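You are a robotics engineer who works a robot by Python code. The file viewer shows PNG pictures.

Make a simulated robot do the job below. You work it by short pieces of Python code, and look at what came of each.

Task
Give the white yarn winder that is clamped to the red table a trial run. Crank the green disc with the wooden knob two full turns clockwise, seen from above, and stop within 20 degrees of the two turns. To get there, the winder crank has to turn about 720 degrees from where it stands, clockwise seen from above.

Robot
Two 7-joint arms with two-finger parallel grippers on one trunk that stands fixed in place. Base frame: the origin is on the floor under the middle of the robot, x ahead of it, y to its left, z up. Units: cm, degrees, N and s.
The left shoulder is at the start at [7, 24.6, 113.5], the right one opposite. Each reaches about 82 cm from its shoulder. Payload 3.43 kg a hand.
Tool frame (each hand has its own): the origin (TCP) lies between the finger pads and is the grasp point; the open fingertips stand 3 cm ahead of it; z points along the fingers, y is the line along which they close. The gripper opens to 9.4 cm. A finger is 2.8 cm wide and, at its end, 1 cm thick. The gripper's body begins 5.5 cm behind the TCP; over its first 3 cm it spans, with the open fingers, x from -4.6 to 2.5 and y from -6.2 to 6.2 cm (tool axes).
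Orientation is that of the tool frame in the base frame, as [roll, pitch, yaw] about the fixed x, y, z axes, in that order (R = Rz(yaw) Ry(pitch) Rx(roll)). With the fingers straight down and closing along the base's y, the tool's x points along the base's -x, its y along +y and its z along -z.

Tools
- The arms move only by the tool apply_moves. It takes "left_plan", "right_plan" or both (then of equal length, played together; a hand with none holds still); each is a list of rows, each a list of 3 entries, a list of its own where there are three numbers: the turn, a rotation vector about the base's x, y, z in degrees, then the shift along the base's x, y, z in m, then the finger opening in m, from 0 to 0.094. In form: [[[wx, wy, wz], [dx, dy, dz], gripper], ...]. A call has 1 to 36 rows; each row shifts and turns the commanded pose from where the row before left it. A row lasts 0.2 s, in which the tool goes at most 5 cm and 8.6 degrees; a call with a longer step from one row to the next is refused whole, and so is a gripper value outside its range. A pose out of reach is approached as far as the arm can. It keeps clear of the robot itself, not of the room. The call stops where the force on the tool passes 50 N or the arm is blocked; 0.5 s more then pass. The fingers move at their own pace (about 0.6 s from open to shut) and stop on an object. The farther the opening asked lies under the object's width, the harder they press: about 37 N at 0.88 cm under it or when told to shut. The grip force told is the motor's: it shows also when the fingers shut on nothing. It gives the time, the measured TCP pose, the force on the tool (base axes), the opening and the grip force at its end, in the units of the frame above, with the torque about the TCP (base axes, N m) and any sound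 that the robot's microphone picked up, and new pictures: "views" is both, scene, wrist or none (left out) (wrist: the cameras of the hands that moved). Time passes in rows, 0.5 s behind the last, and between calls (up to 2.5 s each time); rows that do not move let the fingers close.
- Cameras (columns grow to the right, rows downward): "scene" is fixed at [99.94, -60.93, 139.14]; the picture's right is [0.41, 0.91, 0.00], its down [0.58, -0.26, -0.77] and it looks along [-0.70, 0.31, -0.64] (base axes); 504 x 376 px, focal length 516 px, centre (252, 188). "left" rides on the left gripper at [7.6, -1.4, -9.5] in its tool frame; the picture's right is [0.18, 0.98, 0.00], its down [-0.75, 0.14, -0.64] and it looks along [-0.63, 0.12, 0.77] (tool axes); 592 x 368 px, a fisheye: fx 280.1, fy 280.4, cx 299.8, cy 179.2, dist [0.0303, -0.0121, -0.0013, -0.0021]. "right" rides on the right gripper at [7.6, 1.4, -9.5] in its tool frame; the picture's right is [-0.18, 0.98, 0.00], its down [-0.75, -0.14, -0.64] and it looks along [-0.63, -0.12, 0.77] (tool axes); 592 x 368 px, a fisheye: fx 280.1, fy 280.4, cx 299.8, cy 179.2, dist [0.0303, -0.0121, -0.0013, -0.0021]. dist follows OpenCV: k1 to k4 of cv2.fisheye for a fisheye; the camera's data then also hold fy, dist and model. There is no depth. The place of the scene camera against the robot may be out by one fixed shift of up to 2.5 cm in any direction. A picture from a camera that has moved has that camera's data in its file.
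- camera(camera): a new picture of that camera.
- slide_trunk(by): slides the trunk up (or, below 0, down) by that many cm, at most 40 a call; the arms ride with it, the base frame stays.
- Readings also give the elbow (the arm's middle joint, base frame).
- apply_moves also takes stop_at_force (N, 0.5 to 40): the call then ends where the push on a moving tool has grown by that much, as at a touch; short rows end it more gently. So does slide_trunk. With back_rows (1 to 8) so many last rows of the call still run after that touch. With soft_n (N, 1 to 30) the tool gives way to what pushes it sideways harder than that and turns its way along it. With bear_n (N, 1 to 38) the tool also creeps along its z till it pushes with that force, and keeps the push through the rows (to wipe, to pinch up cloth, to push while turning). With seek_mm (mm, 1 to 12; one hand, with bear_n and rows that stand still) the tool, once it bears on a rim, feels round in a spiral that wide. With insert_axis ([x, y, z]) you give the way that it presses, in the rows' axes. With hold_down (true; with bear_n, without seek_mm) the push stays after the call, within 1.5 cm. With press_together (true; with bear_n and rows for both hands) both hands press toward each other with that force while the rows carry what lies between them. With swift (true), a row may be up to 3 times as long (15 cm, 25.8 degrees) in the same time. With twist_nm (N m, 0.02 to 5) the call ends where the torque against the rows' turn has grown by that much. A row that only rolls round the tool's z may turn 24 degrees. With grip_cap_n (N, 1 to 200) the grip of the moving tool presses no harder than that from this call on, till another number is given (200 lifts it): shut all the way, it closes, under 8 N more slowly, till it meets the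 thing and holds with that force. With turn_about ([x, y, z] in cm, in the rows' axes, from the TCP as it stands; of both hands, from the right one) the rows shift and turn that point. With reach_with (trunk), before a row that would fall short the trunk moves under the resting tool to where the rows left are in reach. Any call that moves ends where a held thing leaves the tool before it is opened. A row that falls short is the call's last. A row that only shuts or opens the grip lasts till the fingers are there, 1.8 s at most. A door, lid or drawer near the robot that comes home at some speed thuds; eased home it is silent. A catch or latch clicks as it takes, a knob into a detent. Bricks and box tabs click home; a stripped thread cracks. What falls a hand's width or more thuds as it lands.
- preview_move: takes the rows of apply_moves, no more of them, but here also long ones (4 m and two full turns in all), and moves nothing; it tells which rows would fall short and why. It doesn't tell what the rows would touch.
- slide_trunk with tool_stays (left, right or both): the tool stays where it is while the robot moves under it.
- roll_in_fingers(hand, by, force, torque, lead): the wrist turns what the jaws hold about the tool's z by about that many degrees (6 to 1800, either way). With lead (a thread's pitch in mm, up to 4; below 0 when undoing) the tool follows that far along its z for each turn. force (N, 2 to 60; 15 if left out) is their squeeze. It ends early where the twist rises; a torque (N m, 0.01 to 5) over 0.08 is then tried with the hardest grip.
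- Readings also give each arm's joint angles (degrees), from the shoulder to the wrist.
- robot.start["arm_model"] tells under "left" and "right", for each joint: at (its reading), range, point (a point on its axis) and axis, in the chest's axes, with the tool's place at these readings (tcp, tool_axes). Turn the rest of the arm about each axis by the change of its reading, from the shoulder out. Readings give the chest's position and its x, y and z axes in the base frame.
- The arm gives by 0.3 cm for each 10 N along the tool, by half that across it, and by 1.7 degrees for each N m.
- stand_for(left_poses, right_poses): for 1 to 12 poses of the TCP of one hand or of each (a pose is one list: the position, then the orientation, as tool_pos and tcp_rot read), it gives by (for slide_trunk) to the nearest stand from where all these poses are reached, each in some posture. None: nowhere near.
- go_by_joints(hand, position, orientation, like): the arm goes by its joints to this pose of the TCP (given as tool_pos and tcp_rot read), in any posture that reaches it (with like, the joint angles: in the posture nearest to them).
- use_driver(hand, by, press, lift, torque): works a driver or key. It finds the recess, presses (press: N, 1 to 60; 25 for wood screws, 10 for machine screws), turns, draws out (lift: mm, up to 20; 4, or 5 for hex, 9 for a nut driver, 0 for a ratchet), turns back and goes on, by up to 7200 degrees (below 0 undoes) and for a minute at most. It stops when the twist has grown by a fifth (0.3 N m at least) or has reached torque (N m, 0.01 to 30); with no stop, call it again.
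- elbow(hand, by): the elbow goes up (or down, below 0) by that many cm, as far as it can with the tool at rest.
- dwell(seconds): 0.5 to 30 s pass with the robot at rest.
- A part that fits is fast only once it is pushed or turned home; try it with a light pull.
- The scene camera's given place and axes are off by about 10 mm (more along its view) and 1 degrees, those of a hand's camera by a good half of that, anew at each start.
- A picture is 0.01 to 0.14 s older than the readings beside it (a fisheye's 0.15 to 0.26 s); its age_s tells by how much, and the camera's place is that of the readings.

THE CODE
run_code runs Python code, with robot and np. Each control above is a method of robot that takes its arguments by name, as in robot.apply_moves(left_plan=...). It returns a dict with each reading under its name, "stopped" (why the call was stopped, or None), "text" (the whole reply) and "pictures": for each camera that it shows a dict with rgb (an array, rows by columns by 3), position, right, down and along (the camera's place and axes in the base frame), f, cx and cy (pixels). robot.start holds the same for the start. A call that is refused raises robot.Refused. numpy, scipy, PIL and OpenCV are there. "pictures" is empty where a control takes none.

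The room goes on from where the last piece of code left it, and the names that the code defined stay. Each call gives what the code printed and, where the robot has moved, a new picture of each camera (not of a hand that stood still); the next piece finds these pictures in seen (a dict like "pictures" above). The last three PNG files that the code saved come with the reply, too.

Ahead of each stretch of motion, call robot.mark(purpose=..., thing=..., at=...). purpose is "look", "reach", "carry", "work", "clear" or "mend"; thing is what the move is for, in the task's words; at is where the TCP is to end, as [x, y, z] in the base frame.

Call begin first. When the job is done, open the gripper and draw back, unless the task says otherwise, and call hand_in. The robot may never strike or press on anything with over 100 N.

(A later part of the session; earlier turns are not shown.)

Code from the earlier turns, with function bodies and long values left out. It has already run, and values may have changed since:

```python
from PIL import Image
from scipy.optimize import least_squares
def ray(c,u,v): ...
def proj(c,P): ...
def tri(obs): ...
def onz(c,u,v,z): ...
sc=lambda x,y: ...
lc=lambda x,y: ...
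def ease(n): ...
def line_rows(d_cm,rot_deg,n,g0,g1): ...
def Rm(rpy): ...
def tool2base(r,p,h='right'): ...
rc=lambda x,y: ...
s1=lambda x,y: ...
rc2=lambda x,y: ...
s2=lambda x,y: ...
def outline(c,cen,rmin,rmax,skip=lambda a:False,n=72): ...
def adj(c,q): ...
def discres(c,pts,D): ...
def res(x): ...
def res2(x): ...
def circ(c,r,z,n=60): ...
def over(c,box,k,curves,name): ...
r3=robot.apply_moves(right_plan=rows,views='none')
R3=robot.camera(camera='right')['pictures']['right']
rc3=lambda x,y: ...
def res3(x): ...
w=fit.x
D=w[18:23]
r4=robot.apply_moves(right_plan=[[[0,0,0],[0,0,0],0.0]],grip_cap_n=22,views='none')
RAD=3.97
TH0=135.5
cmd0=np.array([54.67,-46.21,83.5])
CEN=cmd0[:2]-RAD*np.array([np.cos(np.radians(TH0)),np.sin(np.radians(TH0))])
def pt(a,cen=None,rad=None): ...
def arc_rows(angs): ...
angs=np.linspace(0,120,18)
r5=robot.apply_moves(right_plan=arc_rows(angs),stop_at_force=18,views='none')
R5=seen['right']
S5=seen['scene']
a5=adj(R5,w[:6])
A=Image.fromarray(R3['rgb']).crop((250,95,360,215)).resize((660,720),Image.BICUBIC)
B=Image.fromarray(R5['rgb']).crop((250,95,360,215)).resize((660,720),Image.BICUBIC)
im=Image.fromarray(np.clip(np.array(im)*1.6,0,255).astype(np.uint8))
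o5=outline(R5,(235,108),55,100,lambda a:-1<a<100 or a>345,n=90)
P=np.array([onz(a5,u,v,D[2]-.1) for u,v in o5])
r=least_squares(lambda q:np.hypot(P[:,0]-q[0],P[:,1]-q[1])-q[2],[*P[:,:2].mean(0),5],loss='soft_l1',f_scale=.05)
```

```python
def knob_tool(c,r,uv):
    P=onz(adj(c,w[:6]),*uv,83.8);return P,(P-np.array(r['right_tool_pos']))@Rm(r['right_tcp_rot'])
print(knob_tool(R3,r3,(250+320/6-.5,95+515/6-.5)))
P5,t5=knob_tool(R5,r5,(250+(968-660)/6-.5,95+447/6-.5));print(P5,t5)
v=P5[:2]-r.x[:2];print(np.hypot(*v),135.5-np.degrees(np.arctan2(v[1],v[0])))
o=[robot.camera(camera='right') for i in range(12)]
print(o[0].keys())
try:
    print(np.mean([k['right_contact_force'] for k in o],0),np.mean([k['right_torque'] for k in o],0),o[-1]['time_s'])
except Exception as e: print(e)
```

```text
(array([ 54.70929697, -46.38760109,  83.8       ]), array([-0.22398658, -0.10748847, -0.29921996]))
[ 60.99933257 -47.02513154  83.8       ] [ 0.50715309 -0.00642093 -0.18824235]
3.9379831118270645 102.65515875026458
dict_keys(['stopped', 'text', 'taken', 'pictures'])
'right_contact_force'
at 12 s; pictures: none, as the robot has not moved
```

```python
from scipy.optimize import root
def sim(path,yaw,N,mu=.62,tau0=4.,b=0.,phi0=0.,F0=(0,0),Cc=np.diag([.02,.06]),cen=np.array([57.52,-49.05]),R=3.97,sub=40,kt=400.,rk=1.09):
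    # path: commanded xy per row (cm); yaw: hand turn (deg, ccw) from the present; explicit damped dynamics
    phi=np.radians(phi0);om=0.;e1=e2=0.;out=[]
    def kn(phi): t=np.radians(TH0)-phi;return cen+R*np.array([np.cos(t),np.sin(t)]),np.array([np.sin(t),-np.cos(t)])
    Kc=np.linalg.inv(Cc);h=np.array(path[0])-Cc@np.array(F0,float);dt=.2/sub/25
    sp=None;Nn=np.broadcast_to(N,len(path))
    for i in range(len(path)-1):
        for j in range(sub*25):
            u=(j+1)/(sub*25);c=path[i]*(1-u)+path[i+1]*u;ya=np.radians(-48+yaw[i]*(1-u)+yaw[i+1]*u);N_=Nn[i]*(1-u)+Nn[i+1]*u
            X=np.array([np.cos(ya),np.sin(ya)]);Y=np.array([-X[1],X[0]])
            k,T=kn(phi);d=k-h;s_=d@X;FY=-300*(d@Y);rel=phi+ya
            if sp is None: sp,rp=s_,rel
            N1=max(N_-FY/2,0);N2=max(N_+FY/2,0)
            if N1==0:N2=FY
            if N2==0:N1=-FY
            e1=np.clip(e1-kt*(s_-sp+rk*(rel-rp)),-mu*N1,mu*N1);e2=np.clip(e2-kt*(s_-sp-rk*(rel-rp)),-mu*N2,mu*N2);sp,rp=s_,rel
            F=(e1+e2)*X+FY*Y;tq=R*F@T+rk*(e1-e2)
            tq=np.sign(tq)*max(abs(tq)-tau0,0);phi+=dt*tq/(3.+b)
            h=h+dt*(Kc@(c-h)-F)/.3
        out.append([np.degrees(phi),-s_,-F[0],-F[1],-rk*(e2-e1)/100])
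    return np.array(out)
import time;t0=time.time()
path=np.array([pt(a)[:2] for a in list(np.linspace(0,120,18))+[120,120]])
for mu,tau in ((.62,3),(.62,6),(.8,3),(1.,3)):
    o=sim(path,np.zeros(len(path)),21,mu=mu,tau0=tau,sub=30);print(mu,tau,o[-1].round(2),o[::3,1].round(2))
print(time.time()-t0)
```

```text
0.62 3 [99.35  0.98  1.77  8.04 -0.19] [-0.08 -0.01  0.08  0.29  0.6   0.88  0.98]
0.62 6 [98.63  1.    1.14  8.42 -0.18] [-0.07 -0.01  0.09  0.32  0.63  0.91  1.  ]
0.8 3 [99.86  0.89  0.11  8.64 -0.25] [-0.06 -0.08  0.01  0.2   0.51  0.8   0.89]
1.0 3 [100.78   0.77  -1.92   9.29  -0.32] [-0.05 -0.18 -0.09  0.08  0.39  0.67  0.77]
1.6365506649017334
at 12 s; pictures: none, as the robot has not moved
```

```python
pre=list(np.linspace(0,120,18))+[120,120]
def run(N,tau,b,angs2,off=lambda a:np.zeros(2),yw=lambda a:0.,mu=1.0):
    path=np.array([pt(a)[:2] for a in pre]+[pt(a)[:2]+off(a) for a in angs2]+[pt(angs2[-1])[:2]+off(angs2[-1])]*2)
    yaw=np.array([0]*len(pre)+[yw(a) for a in angs2]+[yw(angs2[-1])]*2)
    Ns=np.array([21]*len(pre)+[N]*(len(angs2)+2))
    o=sim(path,yaw,Ns,mu=mu,tau0=tau,b=b,sub=30,cen=np.array([57.62,-49.14]))
    return o[len(pre)-2:]
angs2=np.linspace(120,725,51)
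for N in (21,10,6,4):
    for tau,b in ((2,0),(7,0),(7,6)):
        o=run(N,tau,b,angs2);print(N,tau,b,'start',o[0].round(2),'end %.0f'%o[-1,0],'shift %.2f..%.2f'%(o[:,1].min(),o[:,1].max()),'Fmax %.1f'%np.hypot(o[:,2],o[:,3]).max())
```

```text
21 2 0 start [100.5    0.66  -1.24   9.4   -0.31] end 727 shift -1.81..1.37 Fmax 85.5
21 7 0 start [99.73  0.67 -2.33  9.99 -0.31] end 726 shift -1.77..1.34 Fmax 85.6
21 7 6 start [99.56  0.69 -2.31 10.01 -0.31] end 727 shift -2.00..1.56 Fmax 103.2
10 2 0 start [100.5    0.66  -1.24   9.4   -0.31] end 725 shift -1.72..1.32 Fmax 74.7
10 7 0 start [99.73  0.67 -2.33  9.99 -0.31] end 724 shift -1.74..1.29 Fmax 80.8
10 7 6 start [99.56  0.69 -2.31 10.01 -0.31] end 725 shift -1.67..1.56 Fmax 97.8
6 2 0 start [100.5    0.66  -1.24   9.4   -0.31] end 724 shift -1.65..1.30 Fmax 74.2
6 7 0 start [99.73  0.67 -2.33  9.99 -0.31] end 724 shift -1.72..1.27 Fmax 77.6
6 7 6 start [99.56  0.69 -2.31 10.01 -0.31] end 724 shift -1.65..1.56 Fmax 97.8
4 2 0 start [100.5    0.66  -1.24   9.4   -0.31] end 724 shift -1.62..1.30 Fmax 74.2
4 7 0 start [99.73  0.67 -2.33  9.99 -0.31] end 724 shift -1.70..1.27 Fmax 74.1
4 7 6 start [99.56  0.69 -2.31 10.01 -0.31] end 724 shift -1.64..1.56 Fmax 97.8
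at 12 s; pictures: none, as the robot has not moved
```

```python
import shutil,os
print(shutil.which('gcc'),os.cpu_count())
try:
    import numba;print('numba')
except Exception as e: print(e)
X0=np.array([np.cos(np.radians(-48)),np.sin(np.radians(-48))]);Y0=np.array([-X0[1],X0[0]]);B0=np.array([X0,Y0])
def vsim(path,N,E,phi0,sub=100,trace=False):
    # path [rows,M,2] in hand axes (X to spindle, Y closing), relative to nominal centre; E dict of [M] arrays
    M=path.shape[1];R=E['R'];mu=E['mu'];rk=1.09;dt=E['dt']/sub
    a=np.radians(np.broadcast_to(phi0,M)-3.5).copy()   # alpha: knob at R(-cos a, sin a)
    hx=path[0,:,0]-E['d0x'];hy=path[0,:,1]-E['d0y']
    kx=E['cx']-R*np.cos(a);sp=kx-hx;ap=a.copy();e1=np.zeros(M);e2=np.zeros(M);out=[]
    Kxx,Kxy,Kyy=E['K'];kt=150.
    for i in range(len(path)-1):
        fm=np.zeros(M)
        for j in range(sub):
            u=(j+1)/sub;c=path[i]*(1-u)+path[i+1]*u
            sa,ca=np.sin(a),np.cos(a);s_=E['cx']-R*ca-hx;dy=E['cy']+R*sa-hy
            FY=-120*dy;ex=np.maximum(abs(FY)-2*N,0);FY=FY-np.sign(FY)*ex*E['yield']
            aF=abs(FY)/2;Nn=np.maximum(N,aF);l1=mu*(Nn-FY/2);l2=mu*(Nn+FY/2)
            ds=s_-sp;da=rk*(a-ap);sp=s_;ap=a
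            e1=np.clip(e1-kt*(ds+da),-l1,l1);e2=np.clip(e2-kt*(ds-da),-l2,l2);FX=e1+e2
            tq=R*(FX*sa+FY*ca)+rk*(e1-e2);tq=np.sign(tq)*np.maximum(abs(tq)-E['tau'],0)
            a=a+dt*tq/(9.+E['b'])*1.0*E['g']
            ux=c[:,0]-hx;uy=c[:,1]-hy
            hx=hx+dt*(Kxx*ux+Kxy*uy-FX)/1.2;hy=hy+dt*(Kxy*ux+Kyy*uy-FY)/1.2
        out.append([np.degrees(a)+3.5,-s_,FX,FY])
    return np.array(out)
def ens(n,seed):
    g=np.random.default_rng(seed);U=lambda a,b:g.uniform(a,b,n)
    cxx=U(.016,.055);cyy=U(.042,.06);K=[]
    for p,q in zip(cxx,cyy): K.append(B0@np.diag([1/p,1/q])@B0.T)
    K=np.array(K)
    return dict(R=3.96+U(-.07,.07),mu=U(.75,1.15),tau=U(1,9),b=U(0,3),cx=U(-.12,.12),cy=U(-.12,.12),K=np.array([K[:,0,0],K[:,0,1],K[:,1,1]]),
       **{'yield':(np.arange(n)%2)*.97+.0},d0x=np.zeros(n),d0y=np.zeros(n),dt=.6,g=1.)
def tile(E,m):
    return {k:(np.tile(v,m) if isinstance(v,np.ndarray) else v) for k,v in E.items()}
def shape(q,al):
    t=np.radians(al)
    x=-(3.96+q[0])*np.cos(t)+q[1]*np.cos(3*t)+q[2]*np.sin(3*t)
    y=(3.96+q[3])*np.sin(t)+q[4]*np.cos(t)+q[5]*np.cos(3*t)+q[6]*np.sin(3*t)
    return np.stack([x,y],-1)
E=ens(12,0);al=np.arange(0,560,15.)
t0=time.time()
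for N in (3,6,12):
  for q in ([0]*7,[.7,0,0,0,0,0,0],[.7,0,0,0,.4,0,0],[.9,0,0,0.1,.6,0,0]):
    P=shape(np.array(q),al);P[0]=[-3.96-q[0],0]
    o=vsim(np.repeat(P[:,None],12,1),N,E,3.5,sub=200)[12:]
    print(N,q,'shift',abs(o[:,1]).max(0).round(1),'F',np.hypot(o[:,2],o[:,3]).max(0).round(0))
print(time.time()-t0)
```

```text
None 2
No module named 'numba'
3 [0, 0, 0, 0, 0, 0, 0] shift [1.5 1.4 1.3 1.6 1.9 1.6 1.6 1.7 1.7 1.8 1.8 1.3] F [37. 31. 73. 31. 41. 29. 43. 30. 42. 29. 36. 31.]
3 [0.7, 0, 0, 0, 0, 0, 0] shift [1.3 7.8 1.5 7.6 1.7 1.5 1.5 1.6 1.5 7.6 1.4 1.4] F [16. 37. 47. 37. 23. 11. 25. 13. 17. 34. 16. 18.]
3 [0.7, 0, 0, 0, 0.4, 0, 0] shift [1.  1.1 1.  1.3 1.4 1.1 1.1 1.3 1.2 1.5 1.2 1.6] F [14. 16. 32. 14. 17. 11. 19. 12. 17. 15. 16. 14.]
3 [0.9, 0, 0, 0.1, 0.6, 0, 0] shift [1.1 1.5 1.7 1.7 1.2 1.2 1.6 1.7 2.1 1.2 1.3 2. ] F [ 5. 10. 36.  9. 10.  6. 12.  9. 18. 10.  9. 11.]
6 [0, 0, 0, 0, 0, 0, 0] shift [1.6 1.4 1.5 1.7 2.  1.7 1.7 1.8 1.8 1.8 1.8 1.4] F [38. 36. 82. 38. 46. 36. 43. 36. 43. 35. 37. 37.]
6 [0.7, 0, 0, 0, 0, 0, 0] shift [1.4 1.5 1.5 1.6 1.7 1.6 1.6 1.6 1.5 1.6 1.5 1.4] F [18. 25. 48. 25. 23. 17. 26. 18. 18. 19. 17. 24.]
6 [0.7, 0, 0, 0, 0.4, 0, 0] shift [1.1 1.2 1.  1.3 1.4 1.2 1.1 1.2 1.2 1.5 1.2 1.5] F [16. 20. 33. 22. 18. 15. 20. 15. 18. 18. 17. 20.]
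6 [0.9, 0, 0, 0.1, 0.6, 0, 0] shift [1.1 1.3 1.6 1.8 1.2 1.2 1.2 1.3 1.6 1.2 1.2 2.2] F [ 8. 18. 36. 17. 13.  8. 12.  9. 15. 12. 10. 20.]
12 [0, 0, 0, 0, 0, 0, 0] shift [1.7 1.5 1.6 1.7 1.6 1.7 1.7 1.9 1.8 2.  1.7 1.5] F [ 39.  53. 105.  51.  33.  34.  41.  47.  44.  53.  35.  50.]
12 [0.7, 0, 0, 0, 0, 0, 0] shift [1.6 1.5 1.5 1.6 1.5 1.7 1.6 1.7 1.7 1.7 1.7 1.4] F [24. 33. 50. 35. 21. 20. 26. 24. 26. 22. 23. 36.]
12 [0.7, 0, 0, 0, 0.4, 0, 0] shift [1.3 1.3 1.1 1.2 1.5 1.5 1.4 1.3 1.3 1.5 1.3 1. ] F [20. 28. 36. 31. 23. 18. 23. 18. 19. 21. 18. 31.]
12 [0.9, 0, 0, 0.1, 0.6, 0, 0] shift [1.2 1.3 1.2 1.2 1.3 1.3 1.3 1.3 1.4 1.5 1.3 2.1] F [13. 15. 21. 26. 16. 13. 17. 14. 14. 16. 14. 34.]
2.971874237060547
at 12 s; pictures: none, as the robot has not moved
```

```python
def shape(q,al):
    t=np.radians(al)
    x=-(3.96+q[0])*np.cos(t)+q[1]*np.cos(3*t)+q[2]*np.sin(3*t)+q[7]*np.cos(5*t)*.5+q[8]*np.sin(5*t)*.5
    y=(3.96+q[3])*np.sin(t)+q[4]*np.cos(t)+q[5]*np.cos(3*t)+q[6]*np.sin(3*t)+q[9]*np.cos(5*t)*.5+q[10]*np.sin(5*t)*.5
    return np.stack([x,y],-1)
al=np.arange(0,541,15.)
def evalq(Q,N,E,n):
    P=np.stack([shape(q,al) for q in Q],1);P[0]=np.c_[-3.96-Q[:,0],np.zeros(len(Q))]
    o=vsim(np.repeat(P,n,1),N,tile(E,len(Q)),3.5,sub=130)[11:]
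    sh=abs(o[:,1]).max(0).reshape(len(Q),n);F=np.hypot(o[:,2],o[:,3]).max(0).reshape(len(Q),n)
    return sh,F
def cem(N,m,sig=.15,gens=22,pop=60,n=16,seed=0):
    g=np.random.default_rng(seed);E=ens(n,1);Cv=np.eye(len(m))*sig**2
    for it in range(gens):
        Q=g.multivariate_normal(m,Cv,pop);Q[0]=m
        sh,F=evalq(Q,N,E,n);c=np.mean((np.minimum(sh,3)/1.0)**4+(F/22)**3,1)
        el=Q[np.argsort(c)[:12]];d=el-m;Cv=.65*Cv+.35*d.T@d/12;m=el.mean(0)
    sh,F=evalq(m[None],N,ens(60,5),60)
    print(N,m.round(2),'shift',np.percentile(sh,[10,50,90,100]).round(2),'F',np.percentile(F,[10,50,90,100]).round(0))
    return m
t0=time.time();best={}
for N in (4,8):
    best[N]=cem(N,np.array([.75,0,0,0,.45,0,0,0,0,0,0]));print(time.time()-t0)
```

```text
4 [ 0.23 -0.05  0.31 -0.05  0.59  0.33 -0.43  0.4  -0.26  0.    0.29] shift [0.48 0.61 0.87 1.29] F [10. 12. 17. 19.]
7.814659357070923
8 [-0.   -0.07  0.43  0.02  0.62  0.61 -0.43  0.14  0.18  0.37  0.32] shift [0.53 0.64 0.88 1.05] F [13. 16. 19. 20.]
15.571657419204712
at 12 s; pictures: none, as the robot has not moved
```

```python
def shape(q,al):
    t=np.radians(al)
    x=-(3.96+q[0])*np.cos(t)+q[1]*np.cos(3*t)+q[2]*np.sin(3*t)
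    y=(3.96+q[3])*np.sin(t)+q[4]*np.cos(t)+q[5]*np.cos(3*t)+q[6]*np.sin(3*t)
    return np.stack([x,y],-1)
for N in (4,6,8,12):
    best[N]=cem(N,np.array([.2,0,.3,0,.6,.35,-.4]),gens=25,n=24)
from PIL import ImageDraw
def plot(series,name,W=900,H=300):
    im=Image.new('RGB',(W,H*len(series)),'white');d=ImageDraw.Draw(im)
    for k,(xs,ys,lab) in enumerate(series):
        x0,x1,y0,y1=xs.min(),xs.max(),ys.min(),ys.max()
        for j in range(ys.shape[1]):
            xx=xs[:,j] if xs.ndim>1 else xs
            d.line([(40+(a-x0)/(x1-x0)*(W-50),k*H+H-15-(b-y0)/(y1-y0)*(H-35)) for a,b in zip(xx,ys[:,j])],fill=((j*70)%200,(j*130)%200,(j*40)%255))
        d.text((45,k*H+3),'%s x %.1f..%.1f y %.2f..%.2f'%(lab,x0,x1,y0,y1),fill='black')
    im.save(name)
q=best[6];al2=np.arange(0,541,10.);P=shape(q,al2);P[0]=[-3.96-q[0],0]
o=vsim(np.repeat(P[:,None],16,1),6,ens(16,3),3.5,sub=130)[17:]
t=np.linspace(0,2*np.pi,73);Pq=shape(q,np.degrees(t))
plot([(o[:,0],o[:,1],'shift'),(o[:,0],np.hypot(o[:,2],o[:,3]),'F'),(al2[18:],o[:,0]-3.5-al2[18:,None],'lead'),(np.c_[Pq[:,0],-3.96*np.cos(t)],np.c_[Pq[:,1],3.96*np.sin(t)],'path')],'a.png')
```

```text
4 [-0.11 -0.19  0.67  0.15  0.69  0.34 -0.33] shift [0.51 0.63 0.86 1.09] F [ 9. 11. 17. 21.]
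6 [-0.13 -0.06  0.8   0.08  0.59  0.29 -0.46] shift [0.53 0.62 0.93 1.17] F [11. 13. 17. 19.]
8 [-0.21 -0.18  0.87  0.18  0.61  0.38 -0.46] shift [0.55 0.66 0.9  1.1 ] F [14. 15. 19. 22.]
12 [-0.23 -0.16  0.73  0.25  0.68  0.42 -0.53] shift [0.53 0.67 0.91 1.03] F [16. 20. 24. 30.]
at 12 s; pictures: a.png
```

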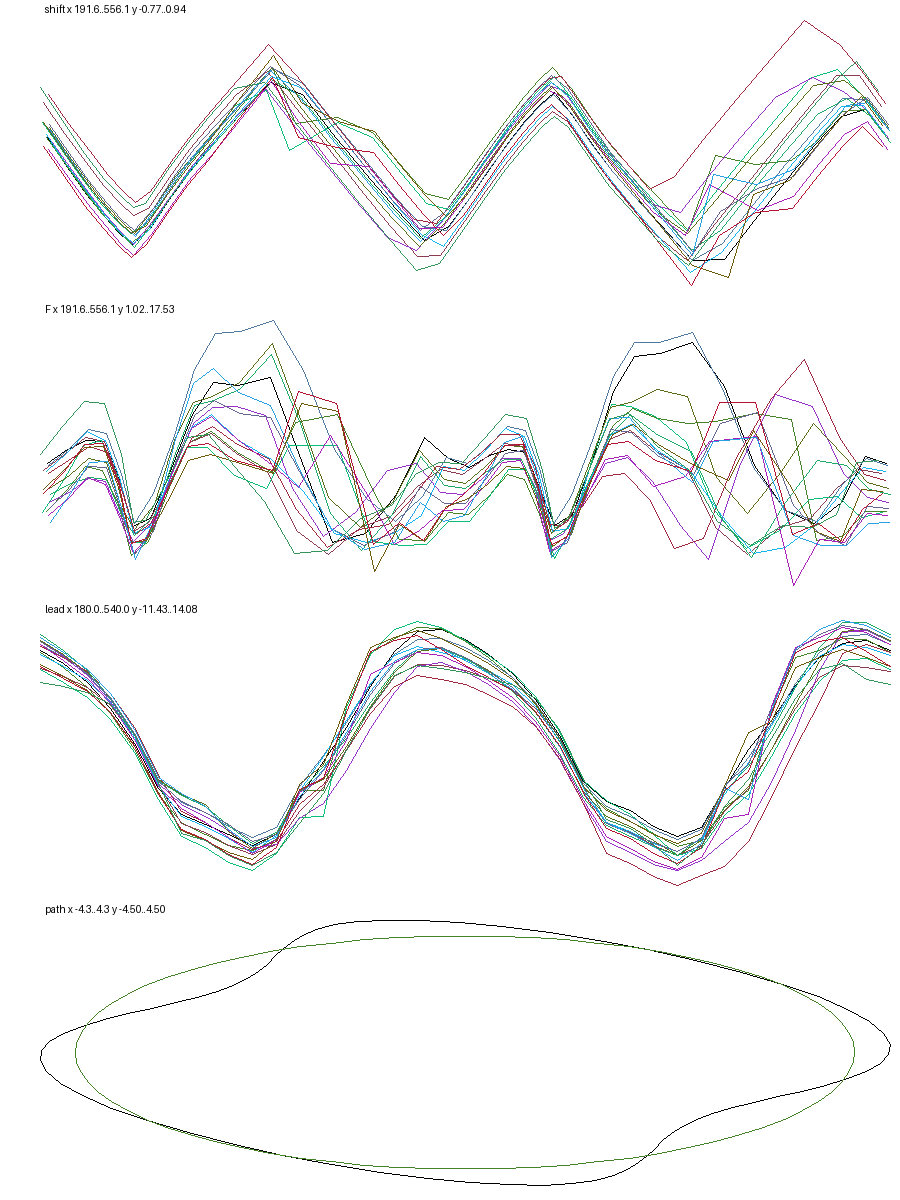

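```python
CN=75.1*X0+9.95*Y0
to_h=lambda p:(np.array(p)[...,:2]-CN)@B0.T
to_b=lambda h:CN+np.array(h)@B0
def vsim2(path,Ns,E,st,sub=130):
    M=path.shape[1];R=E['R'];mu=E['mu'];rk=1.09;dt=E['dt']/sub
    a,hx,hy,e1,e2=[np.array(v) for v in st]
    sp=E['cx']-R*np.cos(a)-hx;ap=a.copy();out=[];Kxx,Kxy,Kyy=E['K'];kt=150.
    Ns=np.broadcast_to(Ns,len(path))
    for i in range(len(path)-1):
        for j in range(sub):
            u=(j+1)/sub;c=path[i]*(1-u)+path[i+1]*u;N=Ns[i]*(1-u)+Ns[i+1]*u
            sa,ca=np.sin(a),np.cos(a);s_=E['cx']-R*ca-hx;dy=E['cy']+R*sa-hy
            FY=-120*dy;ex=np.maximum(abs(FY)-2*N,0);FY=FY-np.sign(FY)*ex*E['yield']
            aF=abs(FY)/2;Nn=np.maximum(N,aF);l1=mu*(Nn-FY/2);l2=mu*(Nn+FY/2)
            ds=s_-sp;da=rk*(a-ap);sp=s_;ap=a
            e1=np.clip(e1-kt*(ds+da),-l1,l1);e2=np.clip(e2-kt*(ds-da),-l2,l2);FX=e1+e2
            tq=R*(FX*sa+FY*ca)+rk*(e1-e2);tq=np.sign(tq)*np.maximum(abs(tq)-E['tau'],0)
            a=a+dt*tq/(9.+E['b'])
            ux=c[:,0]-hx;uy=c[:,1]-hy
            hx=hx+dt*(Kxx*ux+Kxy*uy-FX)/1.2;hy=hy+dt*(Kxy*ux+Kyy*uy-FY)/1.2
        out.append([np.degrees(a)+3.5,-s_,FX,FY,rk*(e1-e2)/100,hx,hy])
    return np.array(out),[a,hx,hy,e1,e2]
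def sub_e(E,ix): return {k:(v[...,ix] if isinstance(v,np.ndarray) else v) for k,v in E.items()}
def ens(n,seed):
    g=np.random.default_rng(seed);U=lambda a,b:g.uniform(a,b,n)
    cxx=U(.016,.055);cyy=U(.042,.06)
    K=np.array([B0@np.diag([1/p,1/q])@B0.T for p,q in zip(cxx,cyy)])
    return dict(R=3.96+U(-.07,.07),mu=U(.6,1.3),tau=U(1,9),b=U(0,3),cx=U(-.18,.18),cy=U(-.1,.1),K=np.array([K[:,0,0],K[:,0,1],K[:,1,1]]),
       **{'yield':(np.arange(n)%2)*.97+.0},dt=.6,cxx=cxx,cyy=cyy)
n=3000;EE=ens(n,7)
hist=np.array([to_h(pt(a)) for a in pre]);histN=np.full(len(hist),21.)
def st0(E):
    n=len(E['R']);return [np.arcsin((hist[0,1]-E['cy'])/E['R']),np.full(n,hist[0,0]),np.full(n,hist[0,1]),np.zeros(n),np.zeros(n)]
o,st=vsim2(np.repeat(hist[:,None],n,1),histN,EE,st0(EE))
Fo=-np.array(r5['right_contact_force'][:2])@B0.T;print(Fo)
chi=((o[-1,0]-102.7)/1.5)**2+((o[-1,1]-.51)/.15)**2+((o[-1,2]-Fo[0])/1.)**2+((o[-1,3]-Fo[1])/1.)**2+((o[-1,4]+.28)/.04)**2
ix=np.argsort(chi)[:80];print(chi[ix][[0,40,-1]],o[-1][:,ix].mean(1).round(2))
for k in ('R','mu','tau','cx','cy','cxx','cyy'): print(k,EE[k][ix].mean().round(3),EE[k][ix].std().round(3))
Ep=sub_e(EE,ix);stp=[v[ix] for v in st]
```

```text
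[ 7.38733999 -4.49857843]
[0.80043023 4.8295148  6.48626   ] [101.22   0.63   7.6   -4.34  -0.28   1.22   3.8 ]
R 3.929 0.027
mu 0.873 0.105
tau 4.318 1.864
cx 0.056 0.09
cy -0.057 0.031
cxx 0.024 0.005
cyy 0.049 0.005
at 12 s; pictures: none, as the robot has not moved
```

```python
NG=8.
def build(p,al):
    P=shape(p[:7],al);k=np.array([100,115,130,145,160,175,190,205.])
    ox=np.r_[p[7:14],0];oy=np.r_[p[14:21],0]
    P=P+np.c_[np.interp(al,k,ox),np.interp(al,k,oy)]
    return np.vstack([hist[-1],P])
alA=np.arange(110,481,10.)
def evalp(Q,E,st,al,N=NG):
    n=len(E['R']);P=np.stack([build(q,al) for q in Q],1)
    Ns=np.r_[21,np.full(len(al),N)]
    o,_=vsim2(np.repeat(P,n,1),Ns,tile(E,len(Q)),[np.tile(v,len(Q)) for v in st],sub=100)
    return o,P
def cem2(m,sig,gens,pop=90,seed=0):
    g=np.random.default_rng(seed);n=20
    Ea=sub_e(Ep,np.arange(14));Eb=sub_e(EE,np.arange(6))
    ixx=np.r_[ix[:14],np.arange(6)];E=sub_e(EE,ixx);st_=[v[ixx] for v in st];Cv=np.diag(sig**2)
    for it in range(gens):
        Q=g.multivariate_normal(m,Cv,pop);Q[0]=m
        o,P=evalp(Q,E,st_,alA);c=0
        for sl in (slice(0,11),slice(11,None)):
            sh=abs(o[sl,1]).max(0).reshape(pop,n);F=np.hypot(o[sl,2],o[sl,3]).max(0).reshape(pop,n)
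            c=c+np.mean((np.minimum(sh,3)/1.0)**4+(F/22)**3,1)
        c=c+.15*(np.diff(P,2,axis=0)**2).sum((0,2))
        el=Q[np.argsort(c)[:18]];d=el-m;Cv=.75*Cv+.25*d.T@d/18;m=el.mean(0)
    return m
t0=time.time()
m=np.r_[best[8],np.zeros(14)];m[7:12]=[.5,.8,.9,.7,.4];m[14:19]=.2
m=cem2(m,np.r_[np.full(7,.07),np.full(14,.2)],60);print(time.time()-t0,m.round(2))
o,P=evalp(m[None],Ep,stp,alA)
for sl in (slice(0,11),slice(11,None)):
    print('shift',np.percentile(abs(o[sl,1]).max(0),[10,50,90,100]).round(2),'F',np.percentile(np.hypot(o[sl,2],o[sl,3]).max(0),[10,50,90,100]).round(0))
plot([(o[:,0,:25],o[:,1,:25],'shift'),(o[:,0,:25],np.hypot(o[:,2,:25],o[:,3,:25]),'F'),(np.c_[P[:,0,0],-3.96*np.cos(np.linspace(0,6.3,len(P)))],np.c_[P[:,0,1],3.96*np.sin(np.linspace(0,6.3,len(P)))],'path')],'a.png',W=700,H=420)
print(P[:14,0].round(2))
```

```text
26.312415838241577 [-0.39 -0.73  0.15  0.57  0.69  0.35 -0.07  1.83  0.47  0.15  0.03 -0.17
 -0.32 -0.22 -1.25 -0.16  0.09  0.24  0.4   0.44  0.42]
shift [0.57 0.69 0.79 0.87] F [14. 17. 19. 23.]
shift [0.56 0.69 0.83 8.42] F [17. 19. 23. 27.]
[[ 1.56  3.55]
 [ 1.43  3.84]
 [ 1.41  3.86]
 [ 1.89  3.39]
 [ 2.57  2.7 ]
 [ 3.2   1.9 ]
 [ 3.68  1.07]
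 [ 3.96  0.2 ]
 [ 4.02 -0.61]
 [ 3.86 -1.32]
 [ 3.52 -2.17]
 [ 2.94 -2.79]
 [ 2.24 -3.2 ]
 [ 1.58 -3.57]]
at 12 s; pictures: a.png
```

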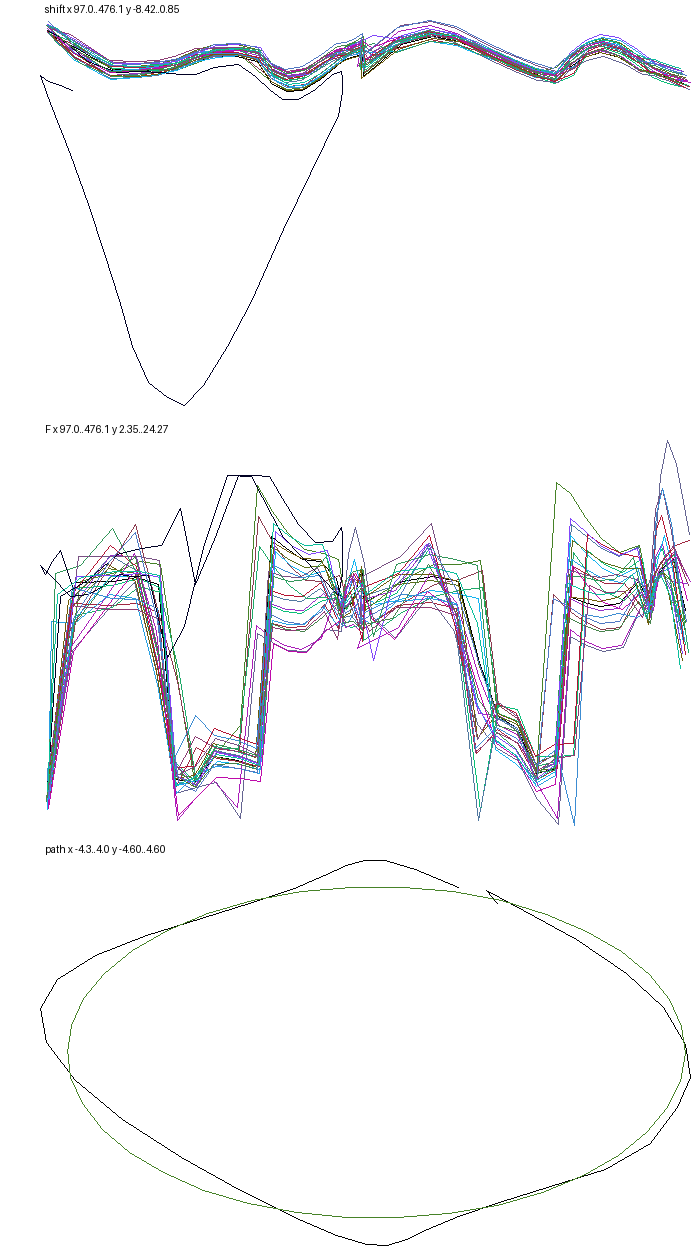

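```python
SUB=360
t0=time.time()
n=2000;EE=ens(n,7)
o,st=vsim2(np.repeat(hist[:,None],n,1),histN,EE,st0(EE),sub=SUB)
chi=((o[-1,0]-102.7)/1.5)**2+((o[-1,1]-.51)/.15)**2+((o[-1,2]-Fo[0])/1.)**2+((o[-1,3]-Fo[1])/1.)**2+((o[-1,4]+.28)/.04)**2
ix=np.argsort(chi)[:60];print(chi[ix][[0,30,-1]],o[-1][:,ix].mean(1).round(2))
for k in ('R','mu','tau','cx','cy','cxx','cyy'): print(k,EE[k][ix].mean().round(3),EE[k][ix].std().round(3))
Ep=sub_e(EE,ix);stp=[v[ix] for v in st]
ixx=np.r_[ix[:12],np.arange(6)];Eo=sub_e(EE,ixx);sto=[v[ixx] for v in st]
alP=np.arange(0,451,15.)
def evalq(Q,N,E):
    n=len(E['R']);P=np.stack([shape(q,alP) for q in Q],1);P[0]=np.c_[-3.96-Q[:,0],np.zeros(len(Q))]
    P=np.repeat(P,n,1);Et=tile(E,len(Q));z=np.zeros(P.shape[1])
    o,_=vsim2(P,N,Et,[np.arcsin(-Et['cy']/4),P[0,:,0],P[0,:,1],z,z],sub=SUB);o=o[5:]
    return abs(o[:,1]).max(0).reshape(len(Q),n),np.hypot(o[:,2],o[:,3]).max(0).reshape(len(Q),n),o
def cem(N,m,sig=.12,gens=16,pop=50,seed=0):
    g=np.random.default_rng(seed);Cv=np.eye(len(m))*sig**2
    for it in range(gens):
        Q=g.multivariate_normal(m,Cv,pop);Q[0]=m
        sh,F,_=evalq(Q,N,Eo);c=np.mean((np.minimum(sh,3)/1.0)**4+(F/22)**3,1)+.15*(Q[:,[1,2,5,6]]**2).sum(1)
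        el=Q[np.argsort(c)[:10]];d=el-m;Cv=.65*Cv+.35*d.T@d/10;m=el.mean(0)
    sh,F,_=evalq(m[None],N,sub_e(EE,np.r_[ix,np.arange(40)]))
    print(N,m.round(2),'shift',np.percentile(sh,[10,50,90,100]).round(2),'F',np.percentile(F,[10,50,90,100]).round(0))
    return m
for N in (5,8):
    best[N]=cem(N,np.array([.1,-.1,.5,.1,.6,.35,-.4]));print(time.time()-t0)
```

```text
[0.67524639 5.69407881 7.17479845] [100.96   0.65   7.51  -4.09  -0.28   1.21   3.8 ]
R 3.924 0.025
mu 0.866 0.094
tau 3.669 1.925
cx 0.057 0.087
cy -0.061 0.028
cxx 0.025 0.007
cyy 0.05 0.005
5 [-0.12 -0.28  0.48  0.22  0.18  0.04 -0.31] shift [0.59 0.69 0.88 1.07] F [12. 13. 18. 26.]
22.892057180404663
8 [-0.1   0.    0.67 -0.05  0.66  0.3  -0.65] shift [0.53 0.63 0.92 1.15] F [15. 18. 21. 27.]
41.34448480606079
at 12 s; pictures: none, as the robot has not moved
```

```python
t0=time.time()
NG=6.
best[6]=cem(6,(best[5]+best[8])/2,gens=20)
qq=best[6];alT=np.arange(110,231,10.)
def buildT(p,al):
    P=shape(qq,al);k=np.array([110,125,140,155,170,190,210.])
    P=P+np.c_[np.interp(al,k,np.r_[p[:6],0]),np.interp(al,k,np.r_[p[6:12],0])]
    return np.vstack([hist[-1],P])
def evalT(Q,E,st,al):
    n=len(E['R']);P=np.stack([buildT(q,al) for q in Q],1)
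    o,s_=vsim2(np.repeat(P,n,1),np.r_[21,np.full(len(al),NG)],tile(E,len(Q)),[np.tile(v,len(Q)) for v in st],sub=SUB)
    return o,P
g=np.random.default_rng(1);m=np.zeros(12);m[:4]=[.3,.5,.5,.3];m[6:10]=[.2,.3,.3,.2];Cv=np.eye(12)*.25**2;pop=70;n=len(ixx)
for it in range(35):
    Q=g.multivariate_normal(m,Cv,pop);Q[0]=m
    o,P=evalT(Q,Eo,sto,alT)
    sh=abs(o[:,1]).max(0).reshape(pop,n);F=np.hypot(o[:,2],o[:,3]).max(0).reshape(pop,n)
    c=np.mean((np.minimum(sh,3)/1.0)**4+(F/22)**3,1)+.15*(np.diff(P,2,axis=0)**2).sum((0,2))
    el=Q[np.argsort(c)[:14]];d=el-m;Cv=.72*Cv+.28*d.T@d/14;m=el.mean(0)
mT=m;print(time.time()-t0,m.round(2))
alA=np.arange(110,481,10.)
o,P=evalT(m[None],Ep,stp,alA)
for sl in (slice(0,11),slice(11,None)):
    print('shift',np.percentile(abs(o[sl,1]).max(0),[10,50,90,100]).round(2),'F',np.percentile(np.hypot(o[sl,2],o[sl,3]).max(0),[10,50,90,100]).round(0))
plot([(o[:,0,:25],o[:,1,:25],'shift'),(o[:,0,:25],np.hypot(o[:,2,:25],o[:,3,:25]),'F'),(np.c_[P[:,0,0],-3.96*np.cos(np.linspace(0,6.3,len(P)))],np.c_[P[:,0,1],3.96*np.sin(np.linspace(0,6.3,len(P)))],'path')],'a.png',W=700,H=420)
print(np.c_[alA[:20],P[1:21,0],o[:20,:4].mean(2)].round(2))
```

```text
6 [-0.11 -0.28  0.39  0.18  0.01  0.02 -0.37] shift [0.59 0.69 0.89 1.08] F [13. 15. 19. 26.]
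45.63737511634827 [ 0.27 -0.07 -0.56 -0.2   0.17  0.19  0.19  1.37  1.06  0.11 -0.17 -0.12]
shift [0.66 0.83 1.05 1.3 ] F [17. 20. 29. 39.]
shift [0.61 0.7  0.82 0.94] F [14. 15. 19. 20.]
[[ 1.1000e+02  1.1600e+00  4.2700e+00  1.0074e+02  6.0000e-01  3.8400e+00
   1.0740e+01]
 [ 1.2000e+02  1.7000e+00  4.5700e+00  1.0849e+02  4.8000e-01  8.9000e+00
   1.7790e+01]
 [ 1.3000e+02  2.2000e+00  4.2600e+00  1.1576e+02  3.7000e-01  1.1910e+01
   1.6460e+01]
 [ 1.4000e+02  2.5900e+00  3.4000e+00  1.2188e+02  4.4000e-01  5.6100e+00
   2.8500e+00]
 [ 1.5000e+02  3.4000e+00  2.1200e+00  1.3618e+02  6.7000e-01 -7.0400e+00
  -1.4010e+01]
 [ 1.6000e+02  4.0200e+00  1.1000e+00  1.5329e+02  7.9000e-01 -1.1690e+01
  -1.4020e+01]
 [ 1.7000e+02  4.4000e+00  3.4000e-01  1.7225e+02  6.0000e-01 -5.5500e+00
  -6.4300e+00]
 [ 1.8000e+02  4.3100e+00 -1.7000e-01  1.8250e+02  4.3000e-01 -4.1000e+00
  -4.4400e+00]
 [ 1.9000e+02  4.0300e+00 -6.8000e-01  1.9107e+02  2.5000e-01 -5.3700e+00
  -3.0400e+00]
 [ 2.0000e+02  3.5200e+00 -1.1800e+00  2.0102e+02  4.0000e-02 -7.9500e+00
   1.0000e-02]
 [ 2.1000e+02  2.9500e+00 -1.7100e+00  2.1168e+02 -1.8000e-01 -8.5600e+00
   2.7900e+00]
 [ 2.2000e+02  2.4700e+00 -2.3400e+00  2.2187e+02 -3.6000e-01 -6.4000e+00
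   2.1700e+00]
 [ 2.3000e+02  2.0400e+00 -2.9800e+00  2.3101e+02 -5.0000e-01 -3.8800e+00
  -1.2900e+00]
 [ 2.4000e+02  1.6500e+00 -3.5700e+00  2.4137e+02 -4.3000e-01 -2.4900e+00
  -4.4200e+00]
 [ 2.5000e+02  1.2700e+00 -4.0600e+00  2.5309e+02 -1.9000e-01 -7.1000e-01
  -7.2300e+00]
 [ 2.6000e+02  8.7000e-01 -4.3800e+00  2.6318e+02  2.0000e-02 -2.8000e-01
  -1.0520e+01]
 [ 2.7000e+02  3.9000e-01 -4.5000e+00  2.7194e+02  1.8000e-01 -1.8800e+00
  -1.2130e+01]
 [ 2.8000e+02 -1.9000e-01 -4.4000e+00  2.8086e+02  3.2000e-01 -4.7100e+00
  -1.1530e+01]
 [ 2.9000e+02 -8.8000e-01 -4.0800e+00  2.9094e+02  4.6000e-01 -7.4700e+00
  -9.0600e+00]
 [ 3.0000e+02 -1.6500e+00 -3.5900e+00  3.0032e+02  3.2000e-01 -6.1200e+00
  -3.5500e+00]]
at 12 s; pictures: a.png
```

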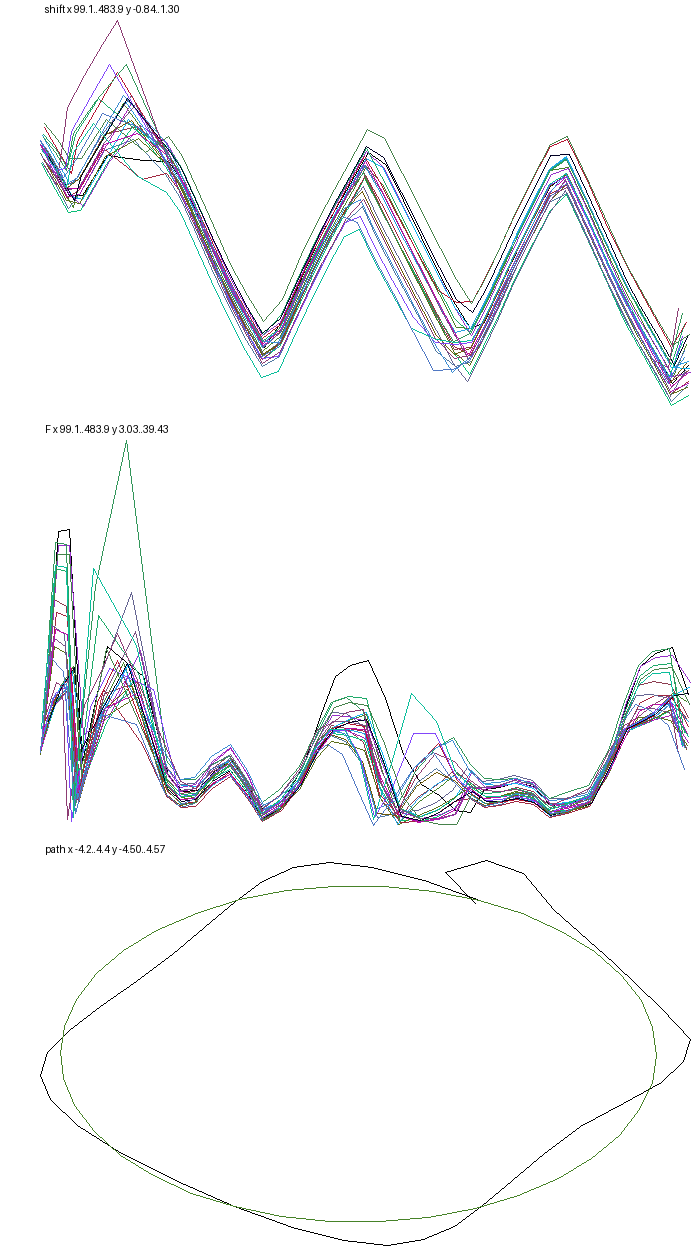

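```python
cur_cmd=pt(120).copy()
def hrows(H,g):
    global cur_cmd
    P=np.c_[to_b(np.array(H)),np.full(len(H),83.5)];d=np.diff(np.vstack([cur_cmd,P]),axis=0)
    g=np.broadcast_to(g,len(H))
    return [[[0,0,0],(k/100).tolist(),float(gg)] for k,gg in zip(d,g)],P[-1]
rows,end=hrows([[1.25,3.85],[1.0,3.91],[0.5,3.91],[0.25,3.91]],0.029)
robot.mark(purpose='mend',thing='wooden knob of the yarn winder',at=end.tolist())
r6=robot.apply_moves(right_plan=rows,views='none');cur_cmd=end
r6=robot.apply_moves(right_plan=[[[0,0,0],[0,0,0],0.0]],grip_cap_n=6,views='wrist')
print(r6['text']);R6=r6['pictures']['right']
def show(c,name='a.png'):
    B=Image.fromarray(c['rgb']).crop((250,95,360,215)).resize((880,960),Image.BICUBIC)
    Image.fromarray(np.clip(np.array(B)*1.6,0,255).astype(np.uint8)).save(name)
show(R6)
```

```text
time_s: 14.5
left_tool_pos: [53.19, -10.6, 103.37]
left_tcp_rot: [179.9, 0.0, -179.9]
left_contact_force: [0.8, 0.1, -0.5]
left_mean force: [-0.03, -0.01, -0.06]
left_torque: [-0.01, 0.02, -0.01]
left_finger_gap: 9.41
left_finger_force: 0.2
left_joint angles: [112.0, -10.8, 70.8, 51.9, 88.5, 104.4, -154.8]
left_elbow: [33.16, 16.65, 123.17]
right_tool_pos: [60.7, -46.69, 83.43]
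right_tcp_rot: [-179.8, -0.2, 132.0]
right_contact_force: [1.2, -0.8, 0.3]
right_mean force: [0.14, -0.27, -0.12]
right_torque: [0.02, -0.02, 0.02]
right_finger_gap: 2.31
right_finger_force: 4.4
right_joint angles: [81.4, -4.9, -83.9, 50.1, -116.6, 95.0, 153.5]
right_elbow: [35.65, -25.11, 108.84]
right joints allow a turn about the tool's z of: [20.0, -340.0]
trunk travel left (down, up): [-71.5, 12.5]
chest position: [0.06, -0.02, 113.52]
chest axes: [[1.0, -0.0001, -0.0005], [0.0001, 1.0, 0.0005], [0.0005, -0.0005, 1.0]]
at 14 s; pictures: scene, right, a.png
```

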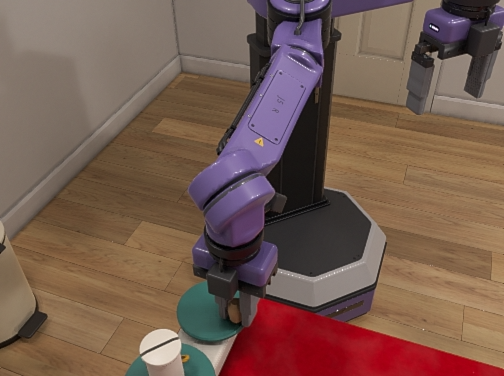

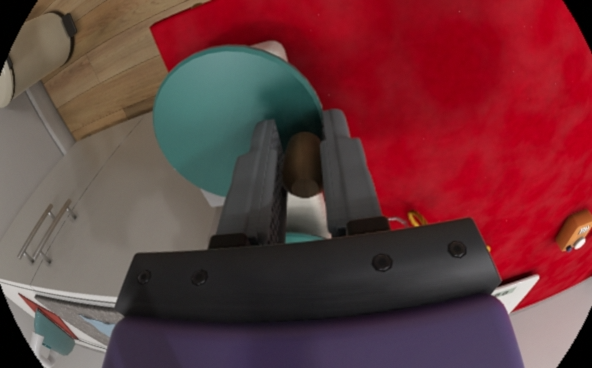

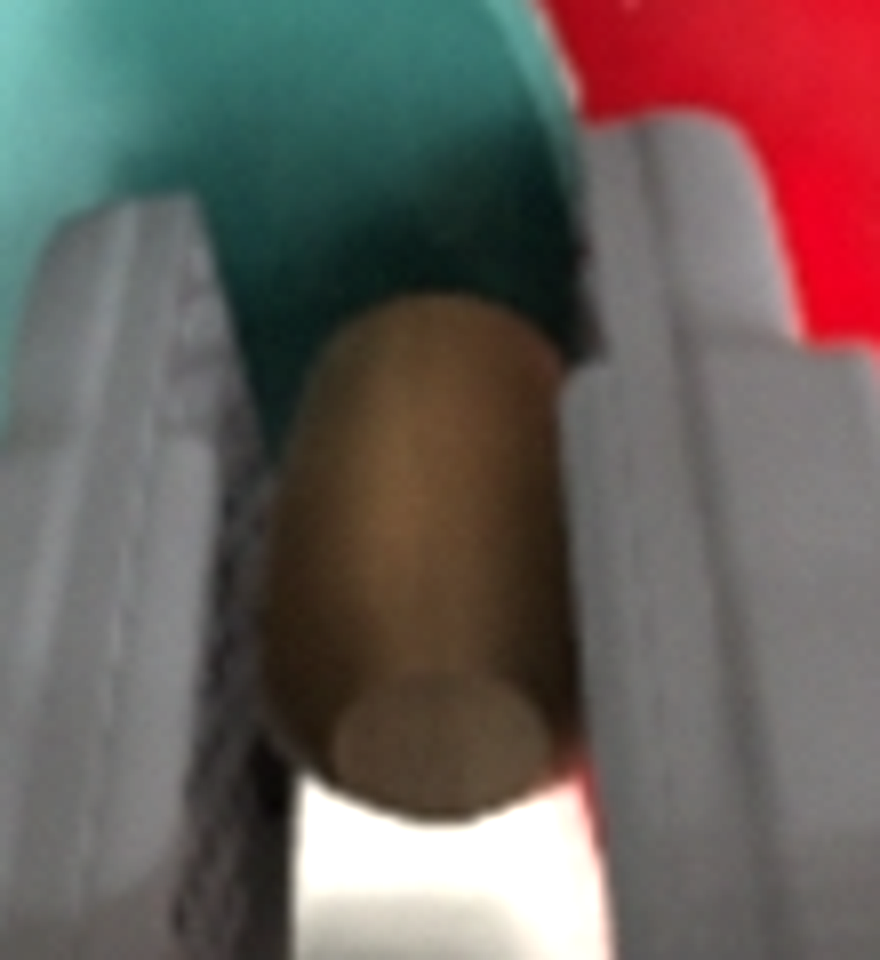

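```python
k8=lambda x,y:(250+x/8-.5,95+y/8-.5)
P6,t6=knob_tool(R6,r6,k8(440,745));h6=to_h(P6);print(t6,h6,np.degrees(np.arctan2(h6[1],-h6[0]))+3.5,to_h(r6['right_tool_pos']))
Em=sub_e(EE,np.r_[ix,np.arange(20)]);n=len(Em['R'])
def state_from(sx,hx,hy,E):
    n=len(E['R']);E=dict(E)
    a=np.full(n,np.radians(101.));return [a,np.full(n,hx),np.full(n,hy),np.zeros(n),np.zeros(n)]
for N in (4.5,6):
    al=np.arange(105,721,10.);P=np.vstack([[.25,3.91],shape(qq,al)])
    o,_=vsim2(np.repeat(P[:,None],n,1),N,Em,state_from(0,.25,3.91,Em),sub=SUB)
    print(N,'shift',np.percentile(abs(o[:,1]).max(0),[10,50,90,100]).round(2),'F',np.percentile(np.hypot(o[:,2],o[:,3]).max(0),[10,50,90,100]).round(0))
np.set_printoptions(suppress=True,linewidth=150)
print(np.c_[al,P[1:],o[:,:4].mean(2),o[:,1].std(1)].round(2)[list(range(26))+[-3,-2,-1]])
```

```text
[-0.50328249 -0.02267885 -0.37168215] [0.71823681 3.8958016 ] 103.94585537058984 [0.21365971 3.9171829 ]
4.5 shift [0.64 0.73 0.88 0.94] F [10. 13. 19. 23.]
6 shift [0.63 0.74 0.87 0.94] F [12. 15. 19. 23.]
[[105.     0.52   4.26 106.97  -0.55   6.04  11.71   0.09]
 [115.     1.26   3.85 116.14  -0.59   8.7    9.05   0.15]
 [125.     2.04   3.3  125.85  -0.4    7.02   3.78   0.17]
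 [135.     2.8    2.67 136.88  -0.2    4.69  -0.31   0.17]
 [145.     3.46   2.01 148.11   0.01   2.86  -2.38   0.17]
 [155.     3.94   1.38 158.42   0.2    1.3   -3.43   0.17]
 [165.     4.19   0.79 167.45   0.34  -1.3   -4.51   0.17]
 [175.     4.21   0.24 175.84   0.37  -4.17  -5.13   0.15]
 [185.     4.01  -0.3  184.63   0.21  -5.5   -4.07   0.14]
 [195.     3.64  -0.84 194.25   0.01  -7.09  -1.98   0.13]
 [205.     3.19  -1.41 204.6   -0.19  -7.64   0.13   0.13]
 [215.     2.71  -2.03 215.02  -0.39  -6.55   0.79   0.13]
 [225.     2.25  -2.66 224.72  -0.55  -4.43  -1.09   0.13]
 [235.     1.84  -3.28 234.69  -0.56  -3.2   -3.83   0.12]
 [245.     1.46  -3.83 246.96  -0.31  -1.55  -5.73   0.12]
 [255.     1.08  -4.25 257.8   -0.09  -0.31  -8.88   0.13]
 [265.     0.64  -4.47 267.02   0.09  -0.9  -11.37   0.13]
 [275.     0.11  -4.48 275.53   0.24  -3.22 -11.67   0.13]
 [285.    -0.52  -4.26 284.95   0.39  -6.22  -9.88   0.13]
 [295.    -1.26  -3.85 294.53   0.37  -6.87  -5.71   0.21]
 [305.    -2.04  -3.3  304.5    0.18  -4.39   0.07   0.22]
 [315.    -2.8   -2.67 315.91  -0.03  -1.15   4.31   0.21]
 [325.    -3.46  -2.01 327.71  -0.24   1.5    6.07   0.22]
 [335.    -3.94  -1.38 338.76  -0.41   2.89   6.02   0.21]
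 [345.    -4.19  -0.79 348.57  -0.49   3.61   5.5    0.17]
 [355.    -4.21  -0.24 357.29  -0.45   4.2    5.03   0.15]
 [695.    -3.94  -1.38 698.75  -0.42   2.9    6.03   0.21]
 [705.    -4.19  -0.79 708.56  -0.49   3.62   5.5    0.17]
 [715.    -4.21  -0.24 717.29  -0.45   4.21   5.03   0.15]]
at 14 s; pictures: none, as the robot has not moved
```

```python
al=np.arange(105,296,10.)
rows,end=hrows(shape(qq,al),0.0)
robot.mark(purpose='work',thing='winder crank (green disc with the wooden knob)',at=end.tolist())
r7=robot.apply_moves(right_plan=rows,stop_at_force=28,grip_cap_n=6,views='wrist');cur_cmd=end
print(r7['stopped']);print(r7['text']);R7=r7['pictures']['right'];show(R7)
print(-np.array(r7['right_contact_force'][:2])@B0.T,to_h(r7['right_tool_pos']),to_h(end))
```

```text
None
time_s: 20.7
left_tool_pos: [53.21, -10.57, 103.36]
left_tcp_rot: [180.0, -0.1, -180.0]
left_contact_force: [-0.3, 0.2, -0.8]
left_torque: [0.01, 0.01, -0.01]
left_finger_gap: 9.41
left_finger_force: 0.2
left_joint angles: [112.0, -10.7, 70.9, 52.0, 88.5, 104.4, -154.7]
left_elbow: [33.37, 16.67, 122.84]
right_tool_pos: [53.9, -50.74, 83.59]
right_tcp_rot: [-179.9, -0.1, 132.0]
right_contact_force: [5.0, -0.1, 0.1]
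right_torque: [-0.03, -0.08, -0.02]
right_finger_gap: 2.2
right_finger_force: 8.1
right_joint angles: [83.1, -8.5, -81.1, 69.4, -115.2, 93.6, 138.3]
right_elbow: [35.85, -23.87, 109.51]
right joints allow a turn about the tool's z of: [40.0, -340.0]
trunk travel left (down, up): [-71.5, 12.5]
chest position: [0.09, 0.03, 113.53]
chest axes: [[1.0, -0.0007, -0.0008], [0.0007, 1.0, 0.0], [0.0008, 0.0, 1.0]]
[-3.41996751 -3.64881107] [-1.32669187 -3.84618087] [-1.2580088  -3.85375445]
at 21 s; pictures: scene, right, a.png
```

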